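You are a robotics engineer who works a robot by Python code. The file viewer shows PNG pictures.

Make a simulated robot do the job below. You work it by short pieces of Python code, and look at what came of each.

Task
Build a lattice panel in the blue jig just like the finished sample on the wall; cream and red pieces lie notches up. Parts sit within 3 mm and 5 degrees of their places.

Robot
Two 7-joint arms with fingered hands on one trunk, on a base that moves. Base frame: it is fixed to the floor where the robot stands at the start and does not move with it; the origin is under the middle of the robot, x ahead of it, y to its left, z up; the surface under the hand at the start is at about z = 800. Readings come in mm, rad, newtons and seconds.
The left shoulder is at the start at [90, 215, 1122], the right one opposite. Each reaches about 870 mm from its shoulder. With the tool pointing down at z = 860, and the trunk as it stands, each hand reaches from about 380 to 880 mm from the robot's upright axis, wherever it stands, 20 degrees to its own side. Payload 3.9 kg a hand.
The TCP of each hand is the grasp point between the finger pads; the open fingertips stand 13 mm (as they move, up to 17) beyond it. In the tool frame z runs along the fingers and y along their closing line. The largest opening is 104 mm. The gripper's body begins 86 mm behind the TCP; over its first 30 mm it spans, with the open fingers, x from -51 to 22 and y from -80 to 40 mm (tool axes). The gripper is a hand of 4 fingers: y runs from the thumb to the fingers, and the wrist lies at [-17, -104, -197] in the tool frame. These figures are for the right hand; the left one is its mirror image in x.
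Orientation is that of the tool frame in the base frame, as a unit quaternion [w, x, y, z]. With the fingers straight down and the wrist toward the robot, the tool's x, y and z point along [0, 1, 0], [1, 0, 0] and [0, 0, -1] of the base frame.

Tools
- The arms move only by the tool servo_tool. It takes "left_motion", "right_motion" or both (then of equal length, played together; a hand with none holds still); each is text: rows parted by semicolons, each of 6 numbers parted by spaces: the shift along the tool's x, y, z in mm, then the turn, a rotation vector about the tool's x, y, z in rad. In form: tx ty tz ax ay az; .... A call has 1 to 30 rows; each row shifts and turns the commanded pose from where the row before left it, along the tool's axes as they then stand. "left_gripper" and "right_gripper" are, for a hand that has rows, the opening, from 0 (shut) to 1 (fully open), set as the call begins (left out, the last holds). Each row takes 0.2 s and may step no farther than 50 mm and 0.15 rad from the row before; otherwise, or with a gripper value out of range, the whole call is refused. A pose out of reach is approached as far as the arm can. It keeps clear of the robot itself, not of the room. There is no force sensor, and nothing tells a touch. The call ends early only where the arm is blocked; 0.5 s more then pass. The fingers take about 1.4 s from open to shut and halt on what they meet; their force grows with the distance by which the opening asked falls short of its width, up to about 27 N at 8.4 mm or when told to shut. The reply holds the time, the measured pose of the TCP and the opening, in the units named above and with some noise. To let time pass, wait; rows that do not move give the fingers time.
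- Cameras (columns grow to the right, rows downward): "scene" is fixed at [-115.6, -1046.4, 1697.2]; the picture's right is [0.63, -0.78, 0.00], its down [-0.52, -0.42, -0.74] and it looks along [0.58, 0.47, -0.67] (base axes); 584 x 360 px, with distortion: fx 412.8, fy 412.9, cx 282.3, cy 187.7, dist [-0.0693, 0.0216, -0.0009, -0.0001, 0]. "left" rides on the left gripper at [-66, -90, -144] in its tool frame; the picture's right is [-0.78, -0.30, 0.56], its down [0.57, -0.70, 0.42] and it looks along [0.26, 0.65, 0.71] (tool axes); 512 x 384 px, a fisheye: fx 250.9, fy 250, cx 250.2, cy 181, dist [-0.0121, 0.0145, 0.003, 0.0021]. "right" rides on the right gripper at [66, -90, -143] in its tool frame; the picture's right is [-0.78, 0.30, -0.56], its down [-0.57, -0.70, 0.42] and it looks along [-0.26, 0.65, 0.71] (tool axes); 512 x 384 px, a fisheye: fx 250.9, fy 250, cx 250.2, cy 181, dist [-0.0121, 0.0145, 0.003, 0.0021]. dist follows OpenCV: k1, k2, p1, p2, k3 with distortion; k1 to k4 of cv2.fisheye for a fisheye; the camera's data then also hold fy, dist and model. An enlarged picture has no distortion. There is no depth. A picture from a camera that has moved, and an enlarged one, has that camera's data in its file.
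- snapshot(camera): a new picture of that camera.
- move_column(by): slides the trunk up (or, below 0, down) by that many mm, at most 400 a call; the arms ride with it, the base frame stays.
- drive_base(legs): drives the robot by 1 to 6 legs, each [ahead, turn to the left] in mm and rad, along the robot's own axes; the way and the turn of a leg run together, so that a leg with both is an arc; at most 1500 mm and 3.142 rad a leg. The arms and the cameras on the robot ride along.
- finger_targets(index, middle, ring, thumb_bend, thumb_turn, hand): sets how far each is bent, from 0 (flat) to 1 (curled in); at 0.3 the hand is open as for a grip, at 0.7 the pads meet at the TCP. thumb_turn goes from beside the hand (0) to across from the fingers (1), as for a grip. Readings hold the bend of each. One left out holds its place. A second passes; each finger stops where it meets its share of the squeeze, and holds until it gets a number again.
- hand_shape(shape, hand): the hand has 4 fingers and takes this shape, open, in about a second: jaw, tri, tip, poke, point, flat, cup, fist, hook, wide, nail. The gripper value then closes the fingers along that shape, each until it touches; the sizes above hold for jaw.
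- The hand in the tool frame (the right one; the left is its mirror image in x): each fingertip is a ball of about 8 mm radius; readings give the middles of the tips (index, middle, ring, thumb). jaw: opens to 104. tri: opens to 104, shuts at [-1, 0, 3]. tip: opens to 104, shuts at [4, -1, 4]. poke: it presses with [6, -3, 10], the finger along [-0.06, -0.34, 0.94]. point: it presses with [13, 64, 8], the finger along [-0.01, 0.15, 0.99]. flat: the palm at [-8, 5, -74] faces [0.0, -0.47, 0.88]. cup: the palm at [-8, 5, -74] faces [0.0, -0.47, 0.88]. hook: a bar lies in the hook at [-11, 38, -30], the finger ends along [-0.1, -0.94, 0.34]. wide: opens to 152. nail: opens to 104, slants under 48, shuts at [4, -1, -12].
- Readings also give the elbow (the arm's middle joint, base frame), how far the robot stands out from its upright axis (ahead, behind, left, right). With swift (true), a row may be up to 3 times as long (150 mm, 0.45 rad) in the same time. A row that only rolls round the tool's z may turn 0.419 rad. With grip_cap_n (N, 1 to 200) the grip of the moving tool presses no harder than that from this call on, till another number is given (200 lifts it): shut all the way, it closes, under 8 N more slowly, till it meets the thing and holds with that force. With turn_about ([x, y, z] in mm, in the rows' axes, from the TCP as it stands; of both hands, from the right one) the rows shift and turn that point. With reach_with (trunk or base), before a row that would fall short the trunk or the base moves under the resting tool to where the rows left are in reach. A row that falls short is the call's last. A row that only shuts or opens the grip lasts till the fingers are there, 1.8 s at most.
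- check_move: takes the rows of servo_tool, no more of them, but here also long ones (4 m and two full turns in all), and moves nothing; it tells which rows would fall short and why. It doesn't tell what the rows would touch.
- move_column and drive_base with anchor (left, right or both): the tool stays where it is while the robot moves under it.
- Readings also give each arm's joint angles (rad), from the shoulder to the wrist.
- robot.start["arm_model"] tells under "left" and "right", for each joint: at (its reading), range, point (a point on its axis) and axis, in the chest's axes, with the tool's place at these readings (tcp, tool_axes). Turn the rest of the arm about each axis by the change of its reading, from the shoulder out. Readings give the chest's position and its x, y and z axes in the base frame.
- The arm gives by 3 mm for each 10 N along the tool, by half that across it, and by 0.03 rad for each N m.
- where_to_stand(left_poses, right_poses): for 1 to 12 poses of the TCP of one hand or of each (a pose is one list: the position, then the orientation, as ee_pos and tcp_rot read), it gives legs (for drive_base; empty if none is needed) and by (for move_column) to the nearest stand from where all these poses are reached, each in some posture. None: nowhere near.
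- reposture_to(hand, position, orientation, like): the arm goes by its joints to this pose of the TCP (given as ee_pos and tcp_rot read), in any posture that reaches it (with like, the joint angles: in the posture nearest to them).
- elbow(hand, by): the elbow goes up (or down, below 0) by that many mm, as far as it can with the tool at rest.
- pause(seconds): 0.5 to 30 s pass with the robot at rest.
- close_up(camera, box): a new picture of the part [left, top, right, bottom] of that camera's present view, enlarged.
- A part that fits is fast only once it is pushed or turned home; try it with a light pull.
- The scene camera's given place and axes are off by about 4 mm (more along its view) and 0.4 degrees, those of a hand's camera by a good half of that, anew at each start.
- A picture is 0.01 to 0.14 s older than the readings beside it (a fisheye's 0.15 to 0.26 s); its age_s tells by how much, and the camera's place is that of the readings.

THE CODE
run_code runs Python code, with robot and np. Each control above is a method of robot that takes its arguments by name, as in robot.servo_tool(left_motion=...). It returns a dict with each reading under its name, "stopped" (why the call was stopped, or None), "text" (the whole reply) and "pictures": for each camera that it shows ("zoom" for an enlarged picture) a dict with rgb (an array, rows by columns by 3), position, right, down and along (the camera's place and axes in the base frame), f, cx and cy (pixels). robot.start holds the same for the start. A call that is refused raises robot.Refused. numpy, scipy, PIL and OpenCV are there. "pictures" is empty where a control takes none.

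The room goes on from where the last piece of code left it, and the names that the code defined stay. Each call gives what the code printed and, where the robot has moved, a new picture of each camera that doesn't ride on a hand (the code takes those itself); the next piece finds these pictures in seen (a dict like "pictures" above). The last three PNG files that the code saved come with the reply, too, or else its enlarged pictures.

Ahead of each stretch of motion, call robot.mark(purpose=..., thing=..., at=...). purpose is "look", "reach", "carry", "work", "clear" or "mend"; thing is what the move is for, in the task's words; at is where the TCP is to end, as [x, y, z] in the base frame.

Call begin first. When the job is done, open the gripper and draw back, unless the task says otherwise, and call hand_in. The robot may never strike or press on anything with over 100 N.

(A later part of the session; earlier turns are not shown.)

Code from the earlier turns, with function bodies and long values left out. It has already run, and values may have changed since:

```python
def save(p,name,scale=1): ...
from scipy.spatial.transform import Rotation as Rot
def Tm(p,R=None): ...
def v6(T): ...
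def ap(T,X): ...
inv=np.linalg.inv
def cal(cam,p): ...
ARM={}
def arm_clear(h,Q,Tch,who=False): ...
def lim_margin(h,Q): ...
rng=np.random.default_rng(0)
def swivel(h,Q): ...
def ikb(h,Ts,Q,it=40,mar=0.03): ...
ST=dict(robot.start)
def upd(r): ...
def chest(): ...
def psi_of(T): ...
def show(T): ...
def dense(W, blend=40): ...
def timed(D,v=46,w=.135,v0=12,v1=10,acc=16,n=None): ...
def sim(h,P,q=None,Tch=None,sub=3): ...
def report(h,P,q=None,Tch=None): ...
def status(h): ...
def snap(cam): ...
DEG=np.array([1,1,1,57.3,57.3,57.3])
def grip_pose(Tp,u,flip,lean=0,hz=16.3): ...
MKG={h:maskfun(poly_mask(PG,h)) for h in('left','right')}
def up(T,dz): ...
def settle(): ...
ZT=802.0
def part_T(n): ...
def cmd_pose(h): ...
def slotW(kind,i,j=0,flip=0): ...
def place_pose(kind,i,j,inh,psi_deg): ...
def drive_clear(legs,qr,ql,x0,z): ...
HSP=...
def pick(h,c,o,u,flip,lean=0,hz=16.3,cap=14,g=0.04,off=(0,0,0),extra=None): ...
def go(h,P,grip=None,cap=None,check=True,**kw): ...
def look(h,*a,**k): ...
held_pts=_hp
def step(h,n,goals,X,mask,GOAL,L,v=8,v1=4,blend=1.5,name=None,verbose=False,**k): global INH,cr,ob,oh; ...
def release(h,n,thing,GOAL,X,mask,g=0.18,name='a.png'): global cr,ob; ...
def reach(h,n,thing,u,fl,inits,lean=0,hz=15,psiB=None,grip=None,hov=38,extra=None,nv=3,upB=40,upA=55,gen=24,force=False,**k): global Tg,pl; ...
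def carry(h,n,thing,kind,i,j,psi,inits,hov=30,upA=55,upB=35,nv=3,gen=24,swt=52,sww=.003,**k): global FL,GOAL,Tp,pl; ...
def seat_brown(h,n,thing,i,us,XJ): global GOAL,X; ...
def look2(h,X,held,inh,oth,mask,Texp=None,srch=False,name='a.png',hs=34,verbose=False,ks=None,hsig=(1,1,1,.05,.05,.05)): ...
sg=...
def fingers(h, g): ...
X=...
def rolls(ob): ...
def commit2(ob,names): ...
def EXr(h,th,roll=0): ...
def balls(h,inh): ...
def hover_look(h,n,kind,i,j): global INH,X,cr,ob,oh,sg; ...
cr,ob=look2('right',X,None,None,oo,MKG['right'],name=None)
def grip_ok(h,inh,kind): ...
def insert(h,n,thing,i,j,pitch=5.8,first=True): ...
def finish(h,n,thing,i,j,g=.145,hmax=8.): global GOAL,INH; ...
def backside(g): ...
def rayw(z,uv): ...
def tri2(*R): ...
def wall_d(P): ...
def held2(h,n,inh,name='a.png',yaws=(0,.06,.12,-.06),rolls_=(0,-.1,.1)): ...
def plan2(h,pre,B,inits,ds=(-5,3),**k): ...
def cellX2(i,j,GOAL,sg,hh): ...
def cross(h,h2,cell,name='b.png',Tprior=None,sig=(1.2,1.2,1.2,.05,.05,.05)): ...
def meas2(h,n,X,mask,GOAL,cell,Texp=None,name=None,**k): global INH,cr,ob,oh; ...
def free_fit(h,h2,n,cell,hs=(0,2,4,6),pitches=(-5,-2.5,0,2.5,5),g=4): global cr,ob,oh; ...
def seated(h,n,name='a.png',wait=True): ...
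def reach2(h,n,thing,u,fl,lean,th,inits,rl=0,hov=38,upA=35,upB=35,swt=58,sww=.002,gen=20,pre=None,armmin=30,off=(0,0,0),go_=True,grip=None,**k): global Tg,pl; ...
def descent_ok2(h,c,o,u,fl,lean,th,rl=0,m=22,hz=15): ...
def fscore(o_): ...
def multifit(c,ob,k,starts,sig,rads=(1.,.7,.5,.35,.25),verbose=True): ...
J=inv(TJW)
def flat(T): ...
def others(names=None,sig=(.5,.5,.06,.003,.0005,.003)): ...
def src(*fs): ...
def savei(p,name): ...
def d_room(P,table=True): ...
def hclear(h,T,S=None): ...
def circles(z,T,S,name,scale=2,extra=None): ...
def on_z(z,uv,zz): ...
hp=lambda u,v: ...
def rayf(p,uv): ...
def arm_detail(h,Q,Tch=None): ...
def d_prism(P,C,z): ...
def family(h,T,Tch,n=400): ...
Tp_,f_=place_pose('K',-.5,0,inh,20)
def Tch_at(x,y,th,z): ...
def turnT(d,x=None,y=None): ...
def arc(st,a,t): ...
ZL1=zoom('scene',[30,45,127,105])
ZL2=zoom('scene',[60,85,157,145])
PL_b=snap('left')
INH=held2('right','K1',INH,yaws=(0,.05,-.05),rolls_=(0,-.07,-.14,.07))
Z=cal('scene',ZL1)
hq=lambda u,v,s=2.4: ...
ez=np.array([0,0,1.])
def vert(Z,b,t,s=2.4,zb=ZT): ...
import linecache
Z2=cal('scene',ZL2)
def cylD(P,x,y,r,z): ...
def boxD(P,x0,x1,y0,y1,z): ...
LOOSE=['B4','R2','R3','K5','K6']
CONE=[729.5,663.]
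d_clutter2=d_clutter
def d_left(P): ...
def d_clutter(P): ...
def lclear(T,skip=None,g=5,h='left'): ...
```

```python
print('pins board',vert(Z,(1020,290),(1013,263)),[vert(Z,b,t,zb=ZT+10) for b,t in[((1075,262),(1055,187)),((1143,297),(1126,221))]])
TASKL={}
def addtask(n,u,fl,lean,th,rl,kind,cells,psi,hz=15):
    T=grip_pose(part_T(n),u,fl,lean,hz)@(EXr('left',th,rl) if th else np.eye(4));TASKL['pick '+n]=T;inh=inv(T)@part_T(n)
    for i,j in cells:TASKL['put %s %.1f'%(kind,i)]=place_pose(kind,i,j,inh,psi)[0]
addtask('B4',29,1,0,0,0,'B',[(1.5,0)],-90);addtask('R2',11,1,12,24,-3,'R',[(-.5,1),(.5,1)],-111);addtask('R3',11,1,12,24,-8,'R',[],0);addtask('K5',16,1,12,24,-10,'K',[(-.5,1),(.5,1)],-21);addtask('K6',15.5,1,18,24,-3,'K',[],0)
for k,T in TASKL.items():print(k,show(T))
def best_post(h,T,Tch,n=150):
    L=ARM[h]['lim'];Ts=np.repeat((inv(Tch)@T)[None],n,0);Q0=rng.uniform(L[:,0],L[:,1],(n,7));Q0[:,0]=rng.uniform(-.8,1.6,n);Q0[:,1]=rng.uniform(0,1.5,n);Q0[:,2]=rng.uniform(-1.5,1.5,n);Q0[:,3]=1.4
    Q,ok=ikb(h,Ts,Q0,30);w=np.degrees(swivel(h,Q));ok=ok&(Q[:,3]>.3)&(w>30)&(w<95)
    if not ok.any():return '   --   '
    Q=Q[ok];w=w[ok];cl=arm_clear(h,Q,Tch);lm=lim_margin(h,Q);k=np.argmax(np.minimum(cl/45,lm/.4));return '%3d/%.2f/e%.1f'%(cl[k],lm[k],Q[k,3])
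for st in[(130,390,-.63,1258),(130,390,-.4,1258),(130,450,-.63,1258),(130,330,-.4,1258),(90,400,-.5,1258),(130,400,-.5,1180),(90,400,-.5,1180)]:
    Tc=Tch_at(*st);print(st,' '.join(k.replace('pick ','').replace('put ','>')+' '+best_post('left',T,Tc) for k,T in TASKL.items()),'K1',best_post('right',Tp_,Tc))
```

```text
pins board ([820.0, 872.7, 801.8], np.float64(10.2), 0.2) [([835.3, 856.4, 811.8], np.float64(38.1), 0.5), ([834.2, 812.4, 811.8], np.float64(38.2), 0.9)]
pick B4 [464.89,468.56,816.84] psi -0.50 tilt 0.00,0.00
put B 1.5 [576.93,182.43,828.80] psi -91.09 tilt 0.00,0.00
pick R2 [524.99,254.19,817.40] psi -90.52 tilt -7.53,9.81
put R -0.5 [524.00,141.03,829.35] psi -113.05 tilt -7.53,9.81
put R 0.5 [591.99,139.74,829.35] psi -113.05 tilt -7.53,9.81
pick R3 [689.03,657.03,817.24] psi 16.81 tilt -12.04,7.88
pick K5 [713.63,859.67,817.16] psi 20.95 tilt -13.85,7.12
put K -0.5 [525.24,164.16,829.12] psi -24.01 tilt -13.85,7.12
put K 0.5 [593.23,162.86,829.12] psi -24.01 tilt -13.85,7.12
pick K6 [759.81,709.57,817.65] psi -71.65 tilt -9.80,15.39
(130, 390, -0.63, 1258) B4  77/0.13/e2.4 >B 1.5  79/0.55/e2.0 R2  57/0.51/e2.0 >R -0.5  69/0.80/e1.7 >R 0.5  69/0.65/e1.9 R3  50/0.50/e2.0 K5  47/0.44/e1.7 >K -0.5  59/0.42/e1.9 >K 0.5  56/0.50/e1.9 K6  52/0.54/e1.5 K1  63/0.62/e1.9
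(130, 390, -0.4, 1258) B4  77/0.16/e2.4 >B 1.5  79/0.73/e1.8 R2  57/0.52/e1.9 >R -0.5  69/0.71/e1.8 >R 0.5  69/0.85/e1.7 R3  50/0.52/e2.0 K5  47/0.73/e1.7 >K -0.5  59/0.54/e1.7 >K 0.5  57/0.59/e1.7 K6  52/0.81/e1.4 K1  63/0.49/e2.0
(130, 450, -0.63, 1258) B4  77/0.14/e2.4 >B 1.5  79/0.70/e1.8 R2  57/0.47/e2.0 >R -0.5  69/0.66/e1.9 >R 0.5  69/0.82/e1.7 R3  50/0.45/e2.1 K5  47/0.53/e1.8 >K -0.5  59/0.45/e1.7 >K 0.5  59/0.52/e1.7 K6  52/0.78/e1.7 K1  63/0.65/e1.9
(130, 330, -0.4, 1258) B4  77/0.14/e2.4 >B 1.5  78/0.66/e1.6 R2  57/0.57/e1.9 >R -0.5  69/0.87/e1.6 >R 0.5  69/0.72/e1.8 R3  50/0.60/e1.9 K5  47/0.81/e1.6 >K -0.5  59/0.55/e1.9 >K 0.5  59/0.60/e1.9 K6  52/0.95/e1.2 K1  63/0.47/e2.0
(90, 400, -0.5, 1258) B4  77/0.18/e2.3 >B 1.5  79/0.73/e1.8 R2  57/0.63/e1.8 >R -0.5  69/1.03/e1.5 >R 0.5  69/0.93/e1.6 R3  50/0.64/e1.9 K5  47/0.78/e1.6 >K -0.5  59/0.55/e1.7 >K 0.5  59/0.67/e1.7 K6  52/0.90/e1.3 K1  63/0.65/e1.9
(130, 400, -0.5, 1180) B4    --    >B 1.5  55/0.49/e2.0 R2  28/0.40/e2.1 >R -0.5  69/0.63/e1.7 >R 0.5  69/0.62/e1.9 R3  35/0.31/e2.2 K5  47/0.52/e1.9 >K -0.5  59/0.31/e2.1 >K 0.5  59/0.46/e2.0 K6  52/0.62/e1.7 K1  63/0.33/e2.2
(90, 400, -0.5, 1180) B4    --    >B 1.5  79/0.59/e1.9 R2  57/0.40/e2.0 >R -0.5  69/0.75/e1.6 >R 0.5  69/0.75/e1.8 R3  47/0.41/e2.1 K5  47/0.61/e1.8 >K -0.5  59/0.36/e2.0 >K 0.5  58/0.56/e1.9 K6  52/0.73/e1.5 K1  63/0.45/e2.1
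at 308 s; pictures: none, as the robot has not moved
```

```python
d_left0=d_left
def d_left(P):
    d=d_left0(P);d['spins']=np.minimum(boxD(P,818,852,750,876,ZT+12),boxD(P,830,840,762,862,ZT+40));return d
for st in[(50,400,-.5,1258),(50,400,-.3,1258),(50,340,-.45,1258),(50,460,-.4,1258),(20,420,-.45,1258),(60,400,-.2,1258),(20,420,-.3,1258)]:
    Tc=Tch_at(*st);print(st,' '.join(k.replace('pick ','').replace('put ','>')+' '+best_post('left',T,Tc) for k,T in TASKL.items()),'K1',best_post('right',Tp_,Tc))
print(family('left',TASKL['pick B4'],Tch_at(40,400,-.4,1258)));print(ST['left_joint angles']);print(family('left',TASKL['put B 1.5'],Tch_at(40,400,-.4,1258)))
```

```text
(50, 400, -0.5, 1258) B4  77/0.21/e2.3 >B 1.5  79/0.84/e1.6 R2  57/0.52/e2.0 >R -0.5  69/0.84/e1.7 >R 0.5  69/0.87/e1.4 R3  50/0.75/e1.8 K5  47/0.85/e1.5 >K -0.5  59/0.63/e1.7 >K 0.5  57/0.75/e1.6 K6  52/0.94/e1.1 K1  63/0.77/e1.7
(50, 400, -0.3, 1258) B4  77/0.30/e2.2 >B 1.5  79/0.84/e1.4 R2  57/0.66/e1.9 >R -0.5  69/0.91/e1.5 >R 0.5  69/0.76/e1.2 R3  50/0.84/e1.7 K5  47/0.94/e1.4 >K -0.5  59/0.60/e1.5 >K 0.5  57/0.76/e1.4 K6  52/0.95/e1.0 K1  63/0.63/e1.9
(50, 340, -0.45, 1258) B4  77/0.20/e2.3 >B 1.5  79/0.78/e1.7 R2  57/0.70/e1.7 >R -0.5  69/0.73/e1.8 >R 0.5  69/0.96/e1.6 R3  50/0.78/e1.7 K5  47/0.92/e1.3 >K -0.5  59/0.66/e1.8 >K 0.5  58/0.76/e1.8 K6  52/0.74/e0.8 K1  63/0.71/e1.8
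(50, 460, -0.4, 1258) B4  77/0.32/e2.2 >B 1.5  79/0.72/e1.3 R2  57/0.73/e1.8 >R -0.5  69/0.74/e1.4 >R 0.5  69/0.73/e1.1 R3  50/0.69/e1.8 K5  47/0.85/e1.5 >K -0.5  59/0.65/e1.4 >K 0.5  55/0.69/e1.3 K6  52/0.95/e1.3 K1  63/0.74/e1.8
(20, 420, -0.45, 1258) B4  77/0.31/e2.2 >B 1.5  79/0.73/e1.4 R2  57/0.66/e1.9 >R -0.5  69/0.99/e1.5 >R 0.5  69/0.65/e1.1 R3  50/0.78/e1.7 K5  47/0.99/e1.4 >K -0.5  59/0.66/e1.6 >K 0.5  56/0.85/e1.4 K6  52/0.84/e1.0 K1  63/0.84/e1.7
(60, 400, -0.2, 1258) B4  77/0.32/e2.2 >B 1.5  79/0.82/e1.4 R2  57/0.70/e1.8 >R -0.5  69/0.74/e1.1 >R 0.5  69/0.63/e1.0 R3  50/0.78/e1.7 K5  47/0.94/e1.4 >K -0.5  59/0.62/e1.5 >K 0.5  57/0.62/e1.4 K6  52/0.96/e1.0 K1  63/0.56/e2.0
(20, 420, -0.3, 1258) B4  77/0.38/e2.1 >B 1.5  79/0.81/e1.2 R2  57/0.78/e1.7 >R -0.5  69/0.63/e1.3 >R 0.5  69/0.64/e0.8 R3  50/0.86/e1.7 K5  47/0.95/e1.3 >K -0.5  59/0.57/e1.4 >K 0.5  57/0.69/e1.3 K6  52/0.79/e0.8 K1  63/0.73/e1.8
sw 15 cl  77 bench  lim 0.29 [-0.55, 0.37, -0.5, 2.22, -0.44, -1.16, 0.96]
sw 20 cl  77 bench  lim 0.29 [-0.52, 0.46, -0.53, 2.23, -0.42, -1.18, 1.04]
sw 33 cl  77 bench  lim 0.27 [-0.44, 0.66, -0.62, 2.24, -0.36, -1.22, 1.24]
sw 40 cl  77 bench  lim 0.26 [-0.39, 0.77, -0.68, 2.25, -0.33, -1.24, 1.34]
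sw 51 cl  77 bench  lim 0.25 [-0.28, 0.93, -0.78, 2.27, -0.28, -1.26, 1.5]
sw 60 cl  77 bench  lim 0.23 [-0.17, 1.05, -0.9, 2.28, -0.24, -1.28, 1.64]
sw 72 cl  77 bench  lim 0.21 [0.04, 1.2, -1.12, 2.3, -0.19, -1.29, 1.83]
sw 80 cl  77 bench  lim 0.20 [0.22, 1.28, -1.32, 2.31, -0.16, -1.29, 1.96]
sw 95 cl  77 bench  lim 0.18 [0.69, 1.34, -1.81, 2.33, -0.11, -1.28, 2.21]
[1.257, 2.176, -1.278, 2.14, -1.335, 0.801, -2.92]
sw 16 cl  79 bench  lim 0.54 [0.46, 0.14, -0.44, 1.43, 0.72, -1.24, -0.66]
sw 27 cl  79 bench  lim 0.65 [0.5, 0.25, -0.56, 1.45, 0.82, -1.16, -0.58]
sw 39 cl  79 bench  lim 0.78 [0.57, 0.38, -0.71, 1.47, 0.94, -1.06, -0.49]
sw 48 cl  79 bench  lim 0.86 [0.62, 0.46, -0.82, 1.48, 1.02, -0.99, -0.43]
sw 59 cl  79 bench  lim 0.96 [0.72, 0.55, -0.97, 1.5, 1.12, -0.88, -0.36]
sw 67 cl  79 bench  lim 1.01 [0.79, 0.61, -1.08, 1.51, 1.18, -0.8, -0.31]
sw 78 cl  79 bench  lim 1.00 [0.91, 0.67, -1.25, 1.52, 1.27, -0.69, -0.25]
sw 84 cl  79 bench  lim 0.99 [0.98, 0.69, -1.34, 1.52, 1.32, -0.63, -0.23]
sw 91 cl  79 bench  lim 0.99 [1.05, 0.71, -1.45, 1.53, 1.37, -0.56, -0.2]
sw 15 cl  79 bench  lim 0.44 [0.47, 0.09, -0.13, 1.16, -2.42, 1.24, 2.08]
sw 29 cl  79 bench  lim 0.64 [0.53, 0.24, -0.34, 1.14, -2.22, 1.14, 2.18]
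sw 42 cl  79 bench  lim 0.76 [0.6, 0.37, -0.54, 1.12, -2.04, 1.04, 2.24]
sw 58 cl  79 bench  lim 0.70 [0.72, 0.5, -0.82, 1.11, -1.79, 0.9, 2.3]
sw 62 cl  79 bench  lim 0.69 [0.76, 0.54, -0.9, 1.11, -1.72, 0.85, 2.31]
sw 88 cl  79 bench  lim 0.72 [1.03, 0.66, -1.42, 1.13, -1.24, 0.59, 2.28]
sw 98 cl  79 bench  lim 0.80 [1.15, 0.68, -1.65, 1.15, -0.99, 0.48, 2.2]
at 308 s; pictures: none, as the robot has not moved
```

```python
bx,by,bth=ST['robot x, y, heading'];qr=np.array(ST['right_joint angles']);ql=np.array(ST['left_joint angles']);A=cmd_pose('right');S2=(50,430,-.35)
def legs_to(st,goal):
    dx,dy=goal[0]-st[0],goal[1]-st[1];hd=np.arctan2(-dy,-dx);return [[0,round(hd-st[2],3)],[-round(np.hypot(dx,dy)),0],[0,round(goal[2]-hd,3)]]
LG=legs_to((bx,by,bth),S2);print(LG)
Tp,FL=place_pose('K',-.5,0,INH,20);print(show(Tp));Tc2=Tch_at(*S2,1257.9)
def sweep(legs,st,pts,z=1257.9):
    x,y,th=st;T0=Tch_at(x,y,th,z);res={}
    for a,t in legs:
        for k in range(60):
            th+=t/120;x+=a/60*np.cos(th);y+=a/60*np.sin(th);th+=t/120;P=ap(Tch_at(x,y,th,z)@inv(T0),pts);d=dict(d_room(P,False));d.update(d_clutter(P))
            for k_,v in d.items():res[k_]=min(res.get(k_,1e9),float(v.min()))
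    return {k:round(v) for k,v in res.items() if v<120}
for dx,dy,dz,dpsi in[(-70,40,110,-.15),(-90,50,110,-.25),(-70,60,130,-.3)]:
    A1=Tm([dx,dy,dz])@A;A1[:3,:3]=Rot.from_rotvec([0,0,dpsi]).as_matrix()@A[:3,:3];V=Tm([-4,4,50])@A
    P1=timed(dense([A,Tm([0,1,16])@A,V,A1],20),v0=7,v1=10);Q1=sim('right',P1,qr,chest(),sub=2)[0]
    print(show(A1),'rows',len(P1),'arm',arm_clear('right',Q1,chest()).min().round(),'lim',lim_margin('right',Q1).min().round(2),Q1[-1].round(2),'sw',np.degrees(swivel('right',Q1[-1:])).round(),[hclear('right',T).get('rod') for T in P1])
    print('   ',drive_clear(LG,Q1[-1],ql,(bx,by,bth),1258),sweep(LG,(bx,by,bth),ap(A1,held_pts('K',INH))))
    W=Tc2@inv(Tch_at(bx,by,bth,1257.9))@A1;P2=timed(dense([W,up(Tp,62),up(Tp,32),Tp],20));Q2=sim('right',P2,Q1[-1],Tc2,sub=2)[0]
    print('    then',show(W),'arm',arm_clear('right',Q2,Tc2).min().round(),'lim',lim_margin('right',Q2).min().round(2),Q2[-1].round(2),'sw',np.degrees(swivel('right',Q2[-1:])).round())
```

```text
[[0, np.float64(-1.461)], [-794, 0], [0, np.float64(1.255)]]
[524.53,67.31,828.55] psi 14.49 tilt -16.54,-18.39
[450.39,-579.12,929.06] psi 48.21 tilt -7.88,-22.28 rows 8 arm 44.0 lim 0.11 [ 0.1   1.25 -0.8   2.4   0.2  -0.68  0.33] sw [75.] [(23.1, 14), (23.7, 14), (26.1, 14), (42.2, 14), None, None, None, None]
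    ((50, 430, np.float64(-20.1)), {'right arm': (142, 'rod'), 'right hand': (81, 'rod'), 'left arm': (116, 'lwall'), 'left hand': (89, 'rod')}) {'rod': 91, 'tray': 89, 'rodbase': 101}
    then [424.80,131.71,929.06] psi 36.40 tilt -7.88,-22.28 arm 53.0 lim 0.15 [ 0.1   0.75 -0.73  1.79 -0.11 -0.54  0.53] sw [52.]
[430.39,-569.12,929.06] psi 42.48 tilt -7.88,-22.28 rows 8 arm 44.0 lim 0.06 [-0.    1.16 -0.79  2.45  0.05 -0.82  0.41] sw [67.] [(23.1, 14), (23.7, 14), (26.8, 14), None, None, None, None, None]
    ((50, 430, np.float64(-20.1)), {'right arm': (169, 'rod'), 'right hand': (103, 'rod'), 'left arm': (116, 'lwall'), 'left hand': (89, 'rod')}) {'rod': 113, 'tray': 88, 'rodbase': 110}
    then [407.27,145.59,929.06] psi 30.68 tilt -7.88,-22.28 arm 53.0 lim 0.1 [ 0.1   0.75 -0.73  1.79 -0.11 -0.54  0.54] sw [52.]
[450.39,-559.12,949.06] psi 39.61 tilt -7.88,-22.28 rows 8 arm 44.0 lim 0.06 [ 0.12  1.11 -0.82  2.45  0.09 -0.94  0.44] sw [64.] [(23.1, 14), (23.8, 14), (27.0, 14), None, None, None, None, None]
    ((50, 430, np.float64(-20.1)), {'right arm': (160, 'rod'), 'right hand': (88, 'rod'), 'left arm': (116, 'lwall'), 'left hand': (89, 'rod')}) {'rod': 99, 'tray': 104}
    then [428.89,151.29,949.06] psi 27.81 tilt -7.88,-22.28 arm 53.0 lim 0.1 [ 0.11  0.76 -0.74  1.79 -0.12 -0.54  0.56] sw [53.]
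at 308 s; pictures: scene
```

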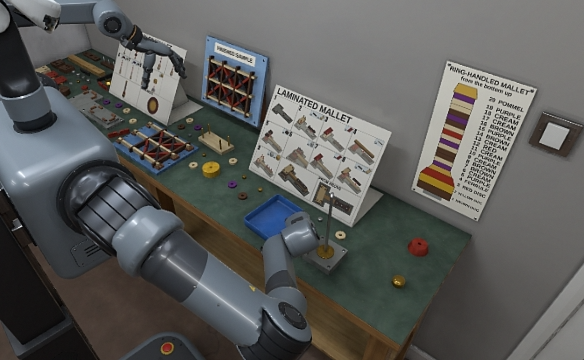

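```python
A1=Tm([-55,25,85])@A;A1[:3,:3]=Rot.from_rotvec([0,0,-.15]).as_matrix()@A[:3,:3];V=Tm([-4,4,48])@A
P1=timed(dense([A,Tm([0,1,16])@A,V,A1],20),v0=7,v1=10);Q1=sim('right',P1,qr,chest(),sub=2)[0]
dc=drive_clear(LG,Q1[-1],ql,(bx,by,bth),1258);sw_=sweep(LG,(bx,by,bth),ap(A1,held_pts('K',INH)));print(lim_margin('right',Q1).min(),dc,sw_)
if lim_margin('right',Q1).min()>.15 and min(v[0] for v in dc[1].values())>55 and min(sw_.values())>50:
    robot.mark(purpose='carry',thing='fourth black diagonal',at=[float(v) for v in Tp[:3,3]]);go('right',P1);settle()
    INH=held2('right','K1',INH,yaws=(0,.05,-.05),rolls_=(0,-.07,.07));print(ST['right_finger_gap'],grip_ok('right',INH,'K'))
```

```text
0.21654797579633556 ((50, 430, np.float64(-20.1)), {'right arm': (122, 'rod'), 'right hand': (61, 'rod'), 'left arm': (116, 'lwall'), 'left hand': (89, 'rod')}) {'rod': 71, 'tray': 74, 'rodbase': 71}
right [465.50,-596.90,904.40] psi 48.29 tilt -7.84,-22.20 gap 3.1 q [ 0.108  1.225 -0.817  2.297  0.23  -0.604  0.291] sw [76.] chest [23.0, -364.0, 1257.9] t 310.1
[476. 473. 476. 473. 472. 473. 470. 474. 475.] n 341 0.062 change [ 2.7    2.126 -2.049  2.838 -1.098 -3.078] balls [[15.9, 8.6, 12.4], [13.2, -11.1, 11.9]] normal [0.487 0.872 0.057] sd [0.16 0.07 0.14 0.1  0.07 0.05]
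3.1 True
at 311 s; pictures: scene, a.png
```

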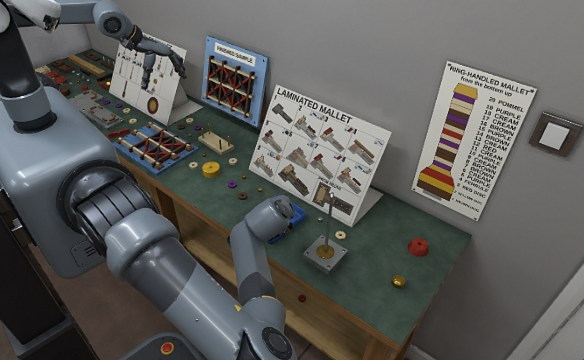

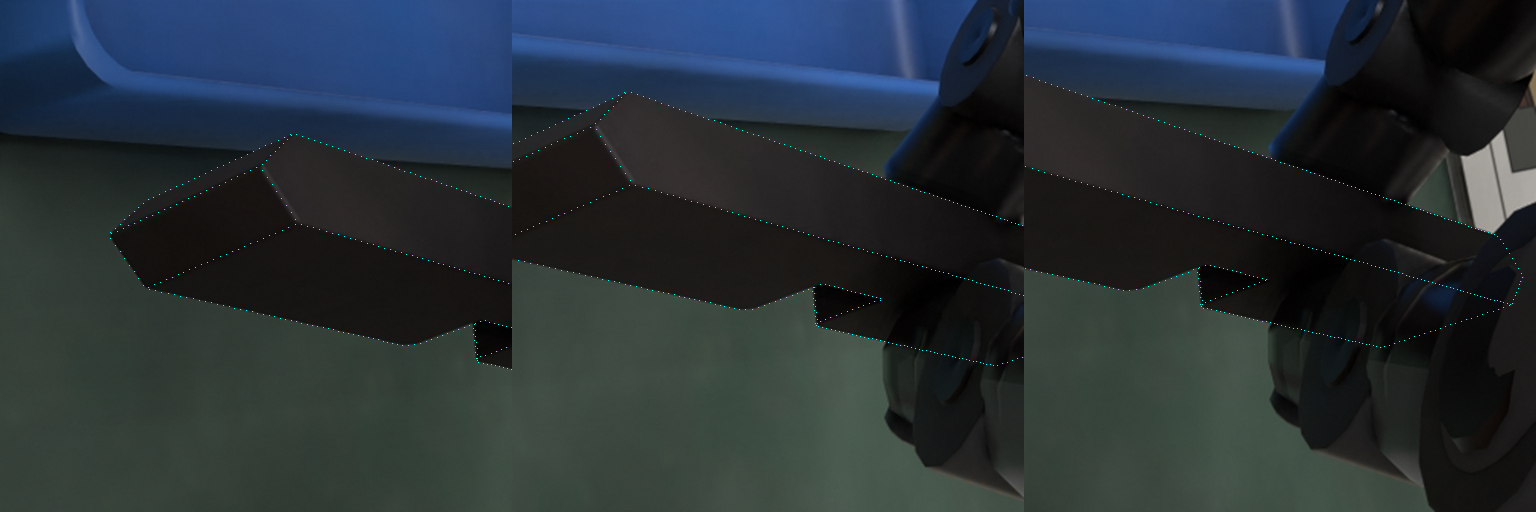

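```python
upd(robot.drive_base(legs=[[float(a),float(t)] for a,t in LG]));print(ST['stopped'],ST['robot x, y, heading'],ST['chest position']);status('right');status('left');settle()
PL_c=snap('left');save(PL_c,'b.png',2);PR_c=snap('right');save(PR_c,'c.png',2)
INH=held2('right','K1',INH,yaws=(0,.05,-.05),rolls_=(0,-.07,.07))
```

```text
None [49.7, 426.7, -0.376] [50.5, 426.5, 1257.7]
right [430.80,102.40,903.00] psi 34.99 tilt -7.85,-22.32 gap 4.1 q [ 0.106  1.22  -0.815  2.297  0.223 -0.609  0.293] sw [76.] chest [50.5, 426.5, 1257.7] t 321.6
left [601.20,576.80,1141.00] psi -26.56 tilt 0.06,-0.10 gap 103.8 q [ 1.253  2.176 -1.276  2.142 -1.335  0.799 -2.92 ] sw [109.] chest [50.5, 426.5, 1257.7] t 321.6
[528. 527. 528. 528. 528. 528. 528. 527. 527.] n 342 0.036 change [ 0.459  1.535 -0.028  0.551 -0.119 -5.765] balls [[14.7, 8.7, 12.3], [13.9, -10.1, 12.0]] normal [0.4   0.913 0.087] sd [0.14 0.08 0.13 0.1  0.06 0.06]
at 322 s; pictures: scene, b.png, c.png, a.png
```

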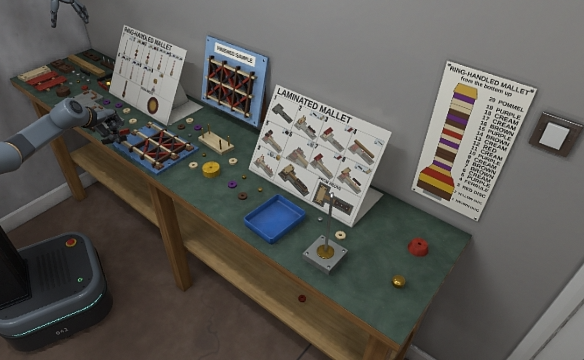

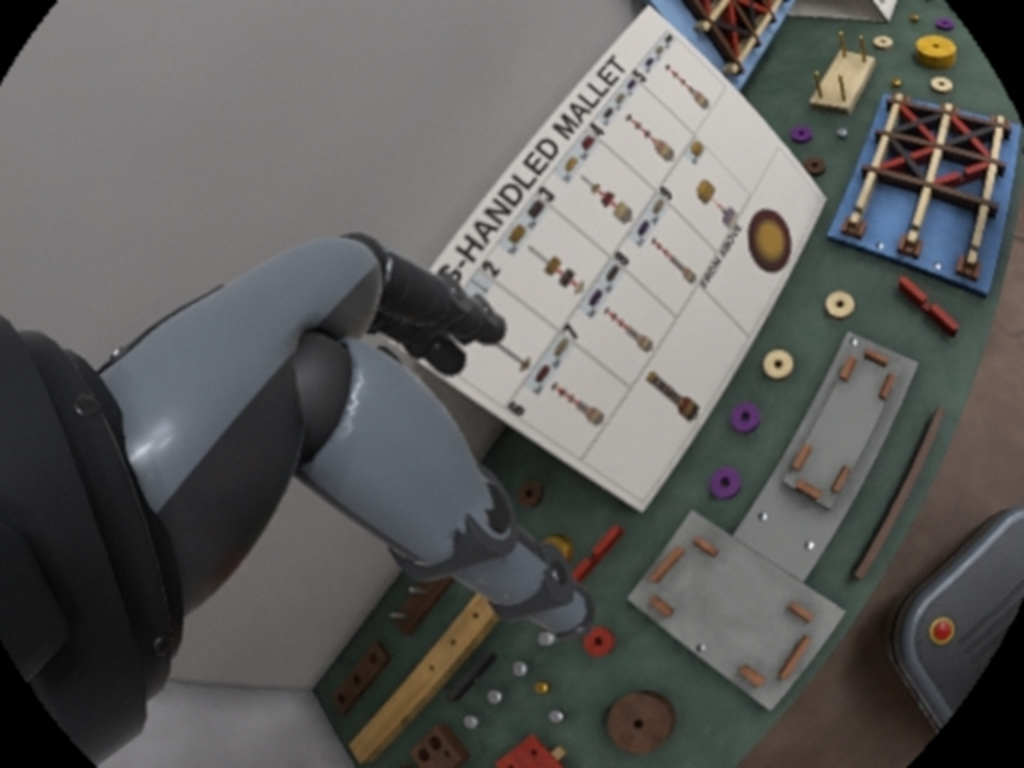

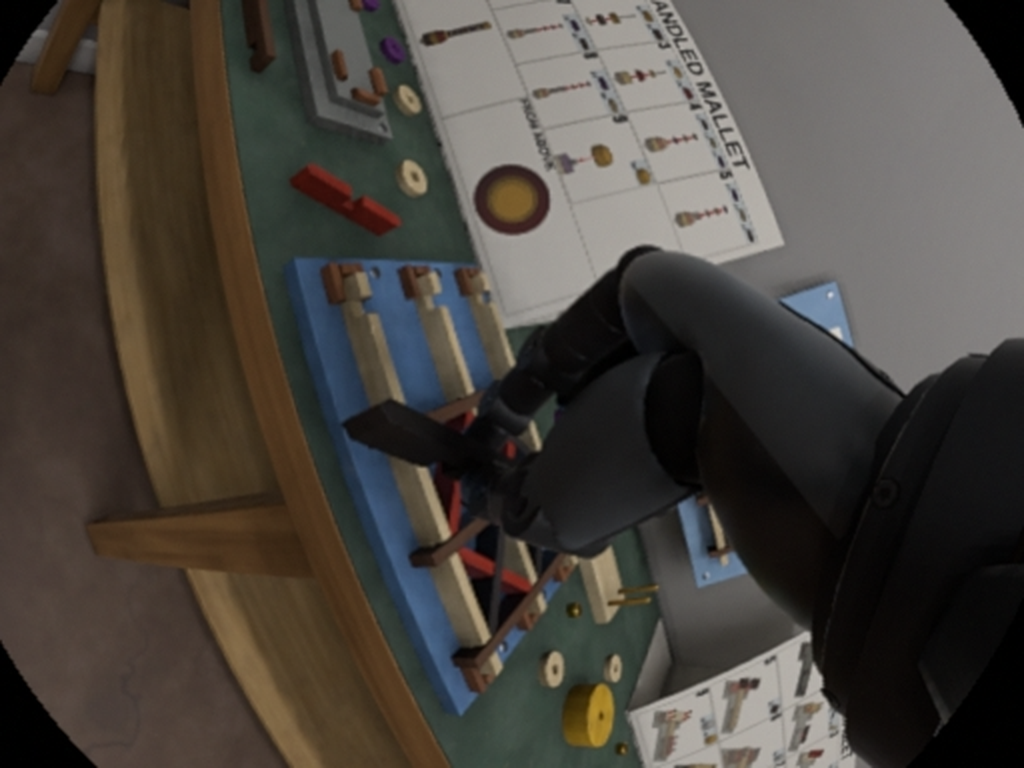

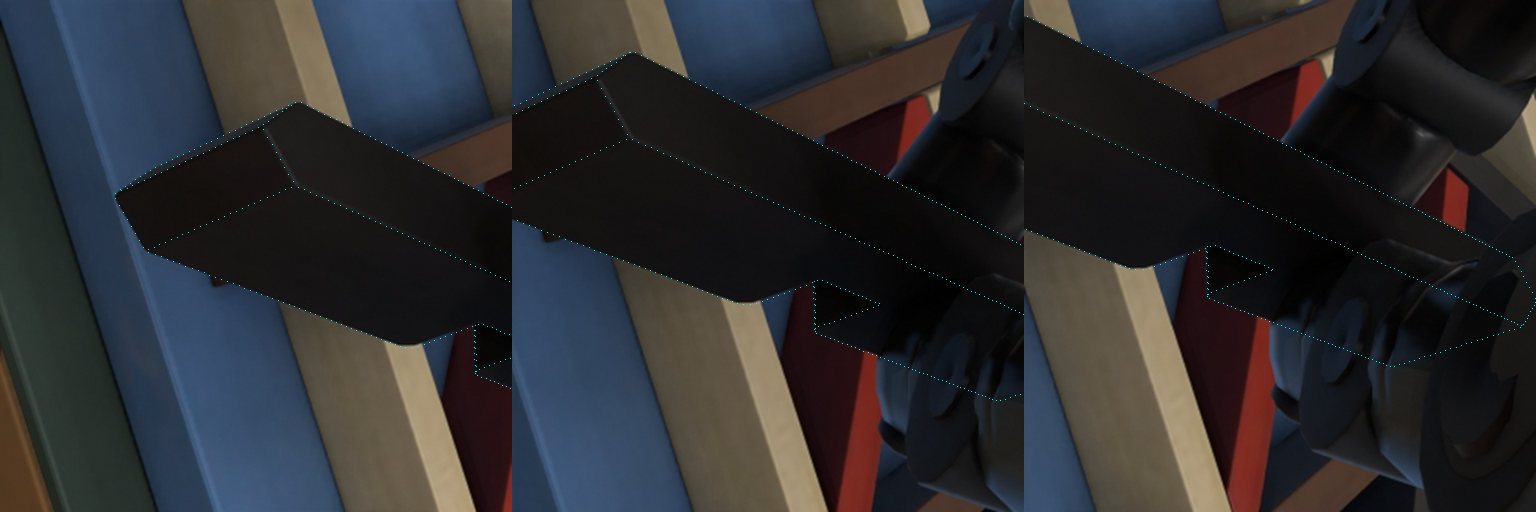

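```python
Tp,FL=place_pose('K',-.5,0,INH,20);GOAL=slotW('K',-.5,0,FL);A=cmd_pose('right');print(show(Tp))
P=timed(dense([A,Tm([-4,2,60])@Tp,up(Tp,32)],22),v0=10,v1=8);Q=report('right',P);pl=dict(P=P)
if arm_clear('right',Q,chest()).min()>30:
    go('right',P);settle();hover_look('right','K1','K',-.5,0);print(balls('right',INH),sg,ST['right_finger_gap'])
    print([(o_['name'],(v6(J@o_['T'])*DEG).round(2).tolist(),o_['n'],round(o_['med'],3)) for o_ in ob])
```

```text
[522.71,69.01,830.40] psi 23.45 tilt -12.99,-18.91
right rows 6 ik True arm clear 92 bench hand (153, 'lsign') lim 0.25 q [ 0.248  0.904 -0.822  1.909  0.192 -0.578  0.35 ] swivel [63.]
right [524.20,67.60,862.40] psi 23.36 tilt -12.96,-18.67 gap 4.1 q [ 0.246  0.906 -0.817  1.913  0.201 -0.581  0.344] sw [63.] chest [50.5, 426.8, 1257.7] t 323.9
[539. 532. 539. 538. 533. 539. 538. 535. 539.] n 346 0.058 change [ 0.1   -0.005 -0.043 -0.14   0.004  0.147] balls [[14.6, 8.6, 12.4], [13.7, -10.2, 12.1]] normal [0.403 0.911 0.089] sd [0.15 0.08 0.14 0.11 0.06 0.06]
J n863 0.078; C1 n200 0.061; C2 n603 0.055; C3 n722 0.047; B1 n335 0.061; B2 n559 0.080; B3 n86 0.027; R4 n36 0.050; K2 n80 0.023; R6 n171 0.115; K4 n22 0.016; K3 n128 0.052; R1 n440 0.050; K1 n421 0.047;
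in hand change [ 0.029  0.079 -0.101 -0.054  0.038  0.051] sd [0.119 0.072 0.117 0.088 0.059 0.052]
tool vs expected [-1.648  0.309  0.047  0.137  0.147  0.047]
vs slot [ 1.614 -0.298 32.459 -0.244  0.235  0.146] {'C1': -0.5, 'C2': 0.6, 'C3': 0.3, 'B1': 0.2, 'B2': -0.5, 'B3': -0.2, 'K2': 0.1, 'R6': -0.7, 'K3': 0.4, 'R1': 0.4}
[[14.6, 8.6, 12.4], [13.7, -10.2, 12.1]] 1.0 4.1
[('J', [-0.0, -0.0, 0.0, 0.0, 0.0, 0.0], 863, 0.078), ('C1', [68.09, 0.29, 0.79, -0.42, -0.41, 90.02], 200, 0.061), ('C2', [0.11, 0.02, 0.8, 0.48, -0.44, -89.97], 603, 0.055), ('C3', [-68.41, -0.15, 0.68, 0.27, -0.23, -89.99], 722, 0.047), ('B1', [-0.24, -34.33, 0.78, 0.25, 0.01, 0.15], 335, 0.061), ('B2', [-0.25, 33.38, 0.8, -0.5, 0.01, 0.04], 559, 0.08), ('B3', [-0.19, -102.24, 0.81, -0.02, 0.27, -179.89], 86, 0.027), ('R4', [33.42, 0.31, 0.79, 0.13, 0.12, 45.24], 36, 0.05), ('K2', [33.7, 0.23, 0.81, 0.03, -0.08, -44.79], 80, 0.023), ('R5', [33.75, -68.18, 0.8, 0.0, 0.0, 134.76], 0, 9), ('R6', [-34.64, -67.66, 0.9, -0.76, -0.0, -43.86], 171, 0.115), ('K4', [34.43, -67.28, 0.82, 0.12, -0.36, -135.61], 22, 0.016), ('K3', [-34.5, -67.77, 0.79, 0.41, 0.18, 45.09], 128, 0.052), ('R1', [-34.61, -0.11, 0.61, 0.29, 0.34, 44.57], 440, 0.05), ('K1', [-33.07, -1.35, 33.26, -0.14, 0.32, -44.86], 421, 0.047)]
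at 324 s; pictures: scene, a.png
```

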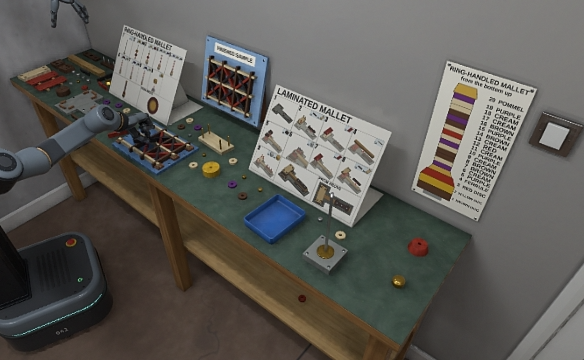

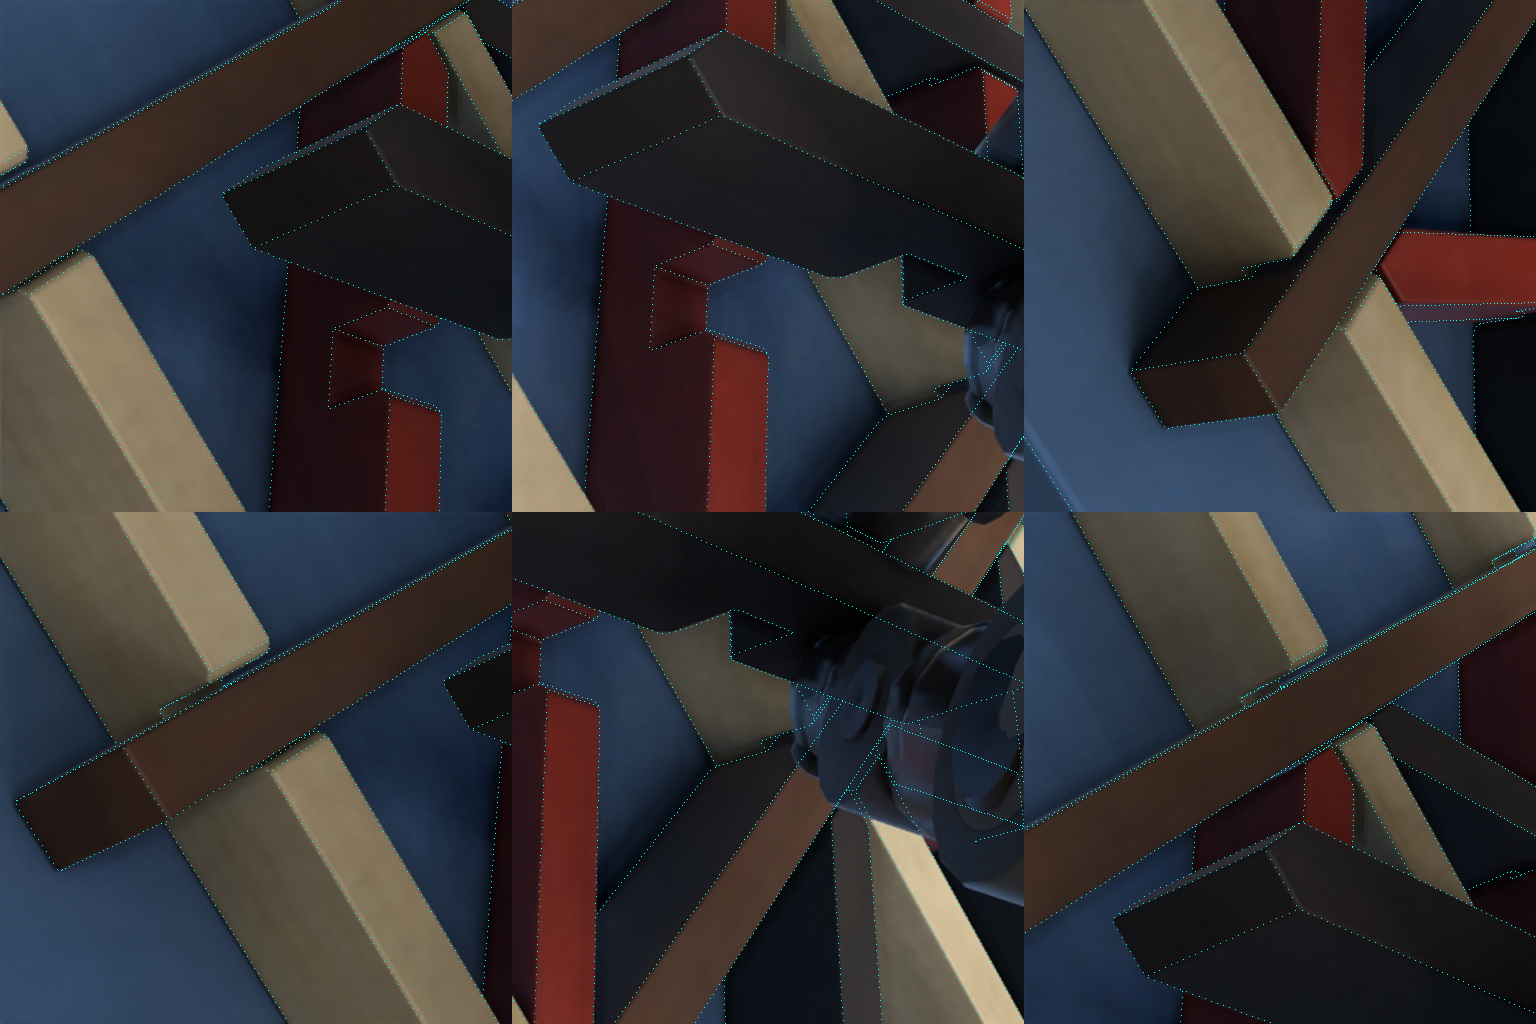

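```python
commit2(ob,['C1','C2','C3','B1','B2','R1','R6','K3']);cr,ob=look2('right',X,'K1',INH,others(),MKG['right'],name=None);oh=ob[-1];print(v6(inv(GOAL)@oh['T'])*DEG,rolls(ob))
okk=insert('right','K1','fourth black diagonal',-.5,0);print(okk);print(rolls(ob))
```

```text
J n863 0.074; C1 n200 0.060; C2 n602 0.055; C3 n724 0.048; B1 n336 0.060; B2 n557 0.078; B3 n86 0.023; R4 n37 0.054; K2 n80 0.027; R6 n189 0.096; K4 n22 0.015; K3 n127 0.045; R1 n438 0.050; K1 n427 0.050;
in hand change [ 0.013  0.05  -0.071 -0.018  0.025  0.019] sd [0.119 0.072 0.117 0.089 0.058 0.052]
[ 1.585 -0.308 32.481 -0.208  0.21   0.105] {'C1': -0.5, 'C2': 0.6, 'C3': 0.3, 'B1': 0.3, 'B2': -0.5, 'B3': -0.2, 'K2': 0.0, 'R6': -0.3, 'K3': 0.5, 'R1': 0.4}
red notch vs cell centre [-0.49 -0.  ]
[0.85 0.85 0.52 0.52] [({'C3': 0.05, 'B2': -0.36}, 13.9), ({'C2': 1.69, 'B1': 1.45}, 21.9)]
right [520.10,72.00,848.70] psi 24.79 tilt -15.21,-24.64 gap 2.9 q [ 0.14   0.806 -0.773  1.866 -0.038 -0.525  0.353] sw [55.] chest [50.6, 426.7, 1257.7] t 325.7
J n850 0.046; C1 n216 0.061; C2 n570 0.054; C3 n659 0.034; B1 n266 0.044; B2 n547 0.048; B3 n75 0.028; R4 n28 0.033; K2 n89 0.044; R6 n228 0.030; K4 n19 0.044; K3 n102 0.023; R1 n320 0.061; K1 n359 0.083;
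in hand change [ 0.131 -0.628  0.265  1.072 -0.487 -0.098] sd [0.262 0.123 0.222 0.164 0.095 0.096]
tool vs expected [ 0.809  0.321  1.02  -0.247 -0.223 -0.038]
[437. 439. 432. 431. 423.] n 246 0.04 vs prior [ 0.829 -0.48  -0.201 -0.048 -0.567  1.237] tips [[6.8, 7.3, 4.1], [-1.0, -11.4, 2.3]]
J n848 0.048; C1 n216 0.062; C2 n570 0.051; C3 n658 0.034; B1 n264 0.041; B2 n557 0.048; B3 n75 0.027; R4 n29 0.028; K2 n89 0.044; R6 n228 0.033; K4 n19 0.036; K3 n102 0.021; R1 n326 0.067; K1 n456 0.048;
in hand change [-0.509 -0.152  0.365  0.236  0.158  0.157] sd [0.212 0.102 0.177 0.115 0.071 0.073]
part vs goal [-0.44   0.14  17.093  0.228 -6.513  1.47 ] gaps {'C2': 0.76, 'C3': 0.16, 'B1': 1.94, 'B2': 0.84}
[({'C3': -0.54, 'B2': 0.34}, 12.4), ({'C2': 0.72, 'B1': 1.94}, 21.4)] red [[0.14, 0.24, 17.09]]
far gaps [0.76 1.94]
right [521.60,68.10,840.60] psi 21.79 tilt -12.80,-18.49 gap 2.9 q [ 0.213  0.848 -0.81   1.861  0.141 -0.567  0.356] sw [59.] chest [50.5, 426.8, 1257.7] t 327.4
J n793 0.050; C1 n206 0.063; C2 n508 0.056; C3 n647 0.064; B1 n222 0.080; B2 n511 0.088; B3 n65 0.021; R4 n6 0.012; K2 n47 0.043; R6 n197 0.034; K4 n6 0.011; K3 n93 0.045; R1 n327 0.038; K1 n386 0.052;
in hand change [-0.263 -0.115  0.22  -0.138  0.532  0.217] sd [0.23  0.107 0.186 0.124 0.078 0.079]
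tool vs expected [-0.681 -0.528 -1.252  0.001  0.081 -0.065]
[394. 393. 395. 393. 395.] n 235 0.05 vs prior [ 0.251  0.13  -0.176 -0.309  0.379  0.148] tips [[6.8, 7.3, 4.1], [0.5, -10.3, 1.8]]
J n793 0.048; C1 n208 0.063; C2 n509 0.053; C3 n646 0.065; B1 n222 0.076; B2 n518 0.097; B3 n65 0.018; R4 n6 0.013; K2 n48 0.039; R6 n197 0.035; K4 n6 0.012; K3 n93 0.045; R1 n328 0.037; K1 n381 0.054;
in hand change [-0.289 -0.139  0.203  0.158  0.098 -0.007] sd [0.233 0.109 0.189 0.123 0.078 0.081]
part vs goal [-0.141 -0.879 11.595 -0.146  0.542  0.218] gaps {'C2': 1.7, 'C3': 0.09, 'B1': 0.12, 'B2': 1.33}
[({'C3': -0.19, 'B2': 0.93}, 11.9), ({'C2': 1.62, 'B1': 0.28}, 11.2)] red [[-0.88, -0.06, 11.59]]
finger room [(3, -2.4, [-0.5, 2.4, 0.1, -3.7]), (5, -0.8, [1.1, 4.4, 0.1, -2.0]), (7, 0.9, [2.7, 6.4, 0.1, -0.3]), (9, 1.9, [4.5, 8.4, 0.4, 1.6])]
True
{'C1': -0.5, 'C2': 0.6, 'C3': 0.4, 'B1': 0.2, 'B2': -0.4, 'B3': -0.1, 'R6': -0.1, 'K3': 0.2, 'R1': 0.2}
at 328 s; pictures: scene, a.png
```

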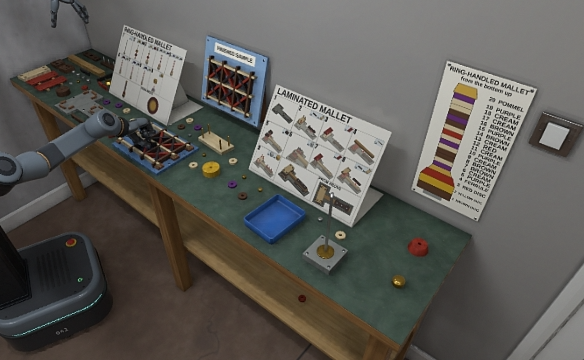

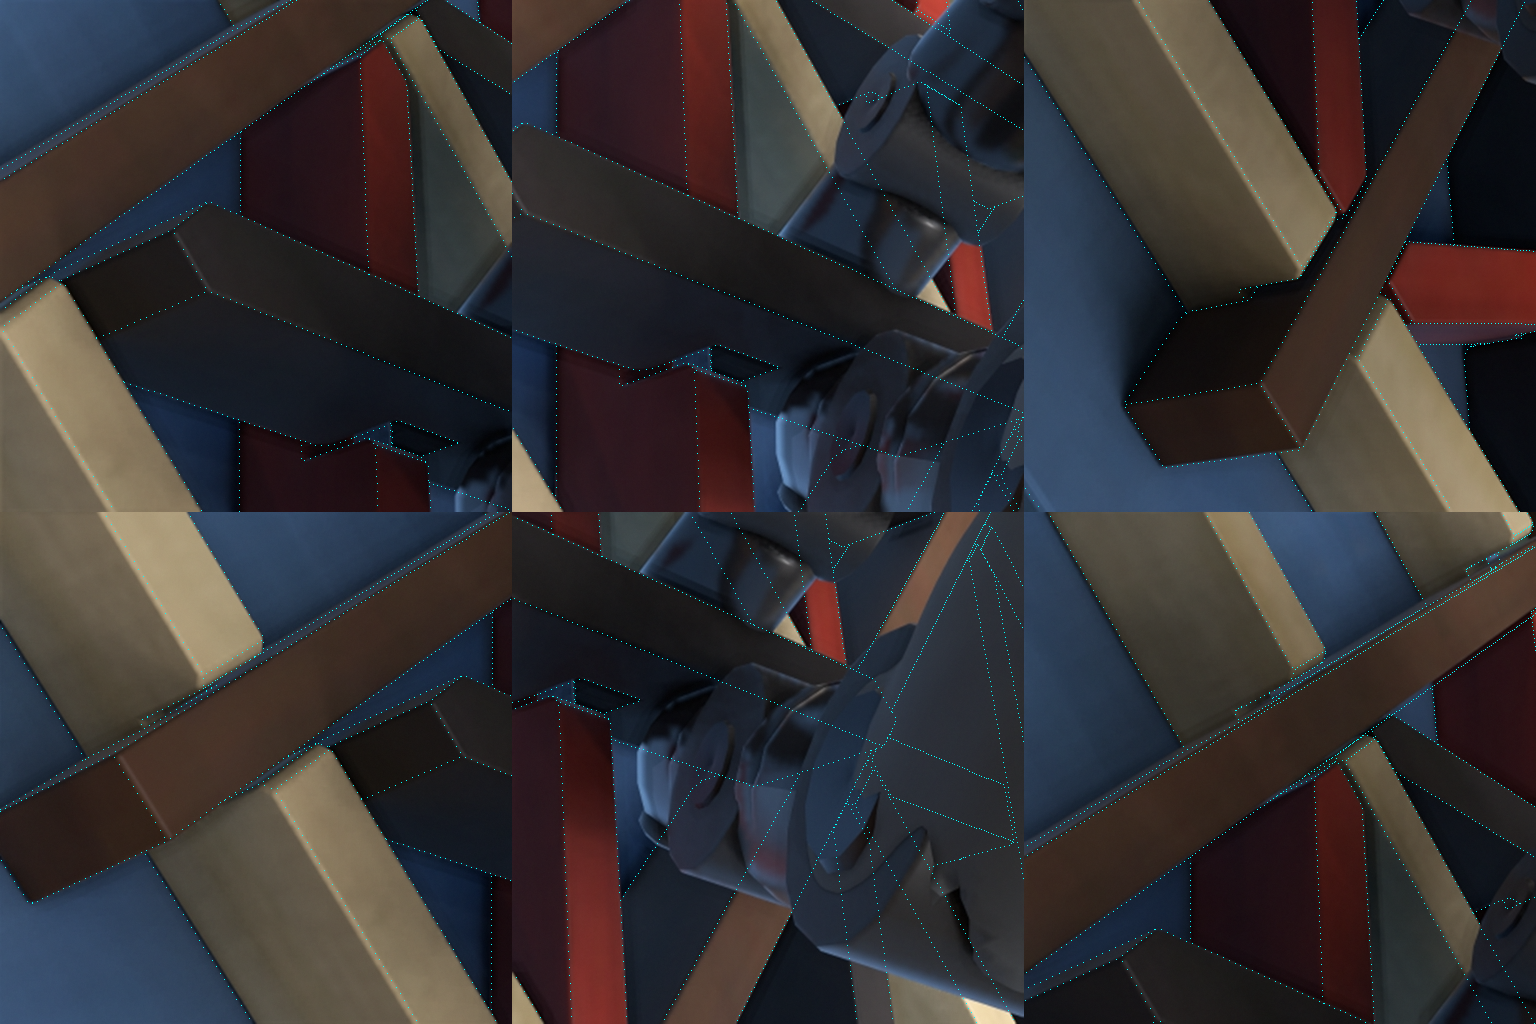

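```python
okk=finish('right','K1','fourth black diagonal',-.5,0,g=.135,hmax=7.5);print(okk)
print([(o_['name'],(v6(J@o_['T'])*DEG).round(2).tolist(),o_['n'],round(o_['med'],3)) for o_ in ob]);print(rolls(ob))
```

```text
red notch vs cell centre [-0.32 -0.3 ]
release height 6.5 [ 0.5  2.3  5.8 16.1 25.9 -0.7 -1.3  5.2]
right [520.80,70.70,835.70] psi 21.55 tilt -13.00,-18.91 gap 4.0 q [ 0.199  0.824 -0.805  1.843  0.106 -0.564  0.361] sw [58.] chest [50.6, 426.7, 1257.7] t 329.0
J n814 0.047; C1 n212 0.065; C2 n501 0.058; C3 n612 0.057; B1 n204 0.063; B2 n477 0.089; B3 n61 0.044; R4 n26 0.054; K2 n67 0.046; R6 n202 0.085; K4 n2 0.006; K3 n92 0.043; R1 n280 0.098; K1 n195 0.035;
K1 n 192 0.029 vs goal [ 1.206  0.01   0.533 -0.353 -2.071 -1.473] {'C1': -0.6, 'C2': 0.6, 'C3': 1.1, 'B1': 0.1, 'B2': -0.8, 'B3': -0.1, 'K2': 0.1, 'R6': -0.4, 'K3': 0.0, 'R1': -0.5, 'K1': -0.3} [[8.7, 12.6, 4.7], [-0.2, -15.4, 1.8]]
False
[('J', [0.0, -0.0, -0.0, -0.0, 0.0, -0.0], 814, 0.047), ('C1', [67.87, 0.3, 0.9, -0.4, -0.46, 90.15], 212, 0.065), ('C2', [0.09, 0.22, 0.78, 0.48, -0.46, -89.95], 501, 0.058), ('C3', [-68.45, -0.02, 0.81, 0.89, -0.9, -90.0], 612, 0.057), ('B1', [-0.24, -34.46, 0.77, 0.08, -0.0, 0.05], 204, 0.063), ('B2', [-0.56, 33.97, 0.79, -0.84, 0.01, -0.15], 477, 0.089), ('B3', [-0.19, -102.18, 0.8, -0.02, 0.1, -179.88], 61, 0.044), ('R4', [32.93, 0.16, 0.82, 0.23, 0.08, 45.23], 26, 0.054), ('K2', [33.81, 0.33, 0.8, 0.11, -0.11, -44.55], 67, 0.046), ('R5', [33.75, -68.18, 0.8, 0.0, 0.0, 134.76], 0, 9), ('R6', [-34.95, -67.88, 0.84, -0.33, 0.19, -44.89], 202, 0.085), ('K4', [33.9, -67.13, 0.78, 0.03, -0.02, -135.96], 2, 0.006), ('K3', [-34.71, -67.76, 0.89, 0.03, 0.02, 45.2], 92, 0.043), ('R1', [-34.67, 0.19, 0.75, -0.51, -0.13, 43.76], 280, 0.098), ('K1', [-33.73, -1.3, 1.33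, -1.15, -1.83, -46.45], 192, 0.029)]
{'C1': -0.6, 'C2': 0.6, 'C3': 1.1, 'B1': 0.1, 'B2': -0.8, 'B3': -0.1, 'K2': 0.1, 'R6': -0.4, 'K3': 0.0, 'R1': -0.5, 'K1': -0.3}
at 331 s; pictures: scene, a.png
```

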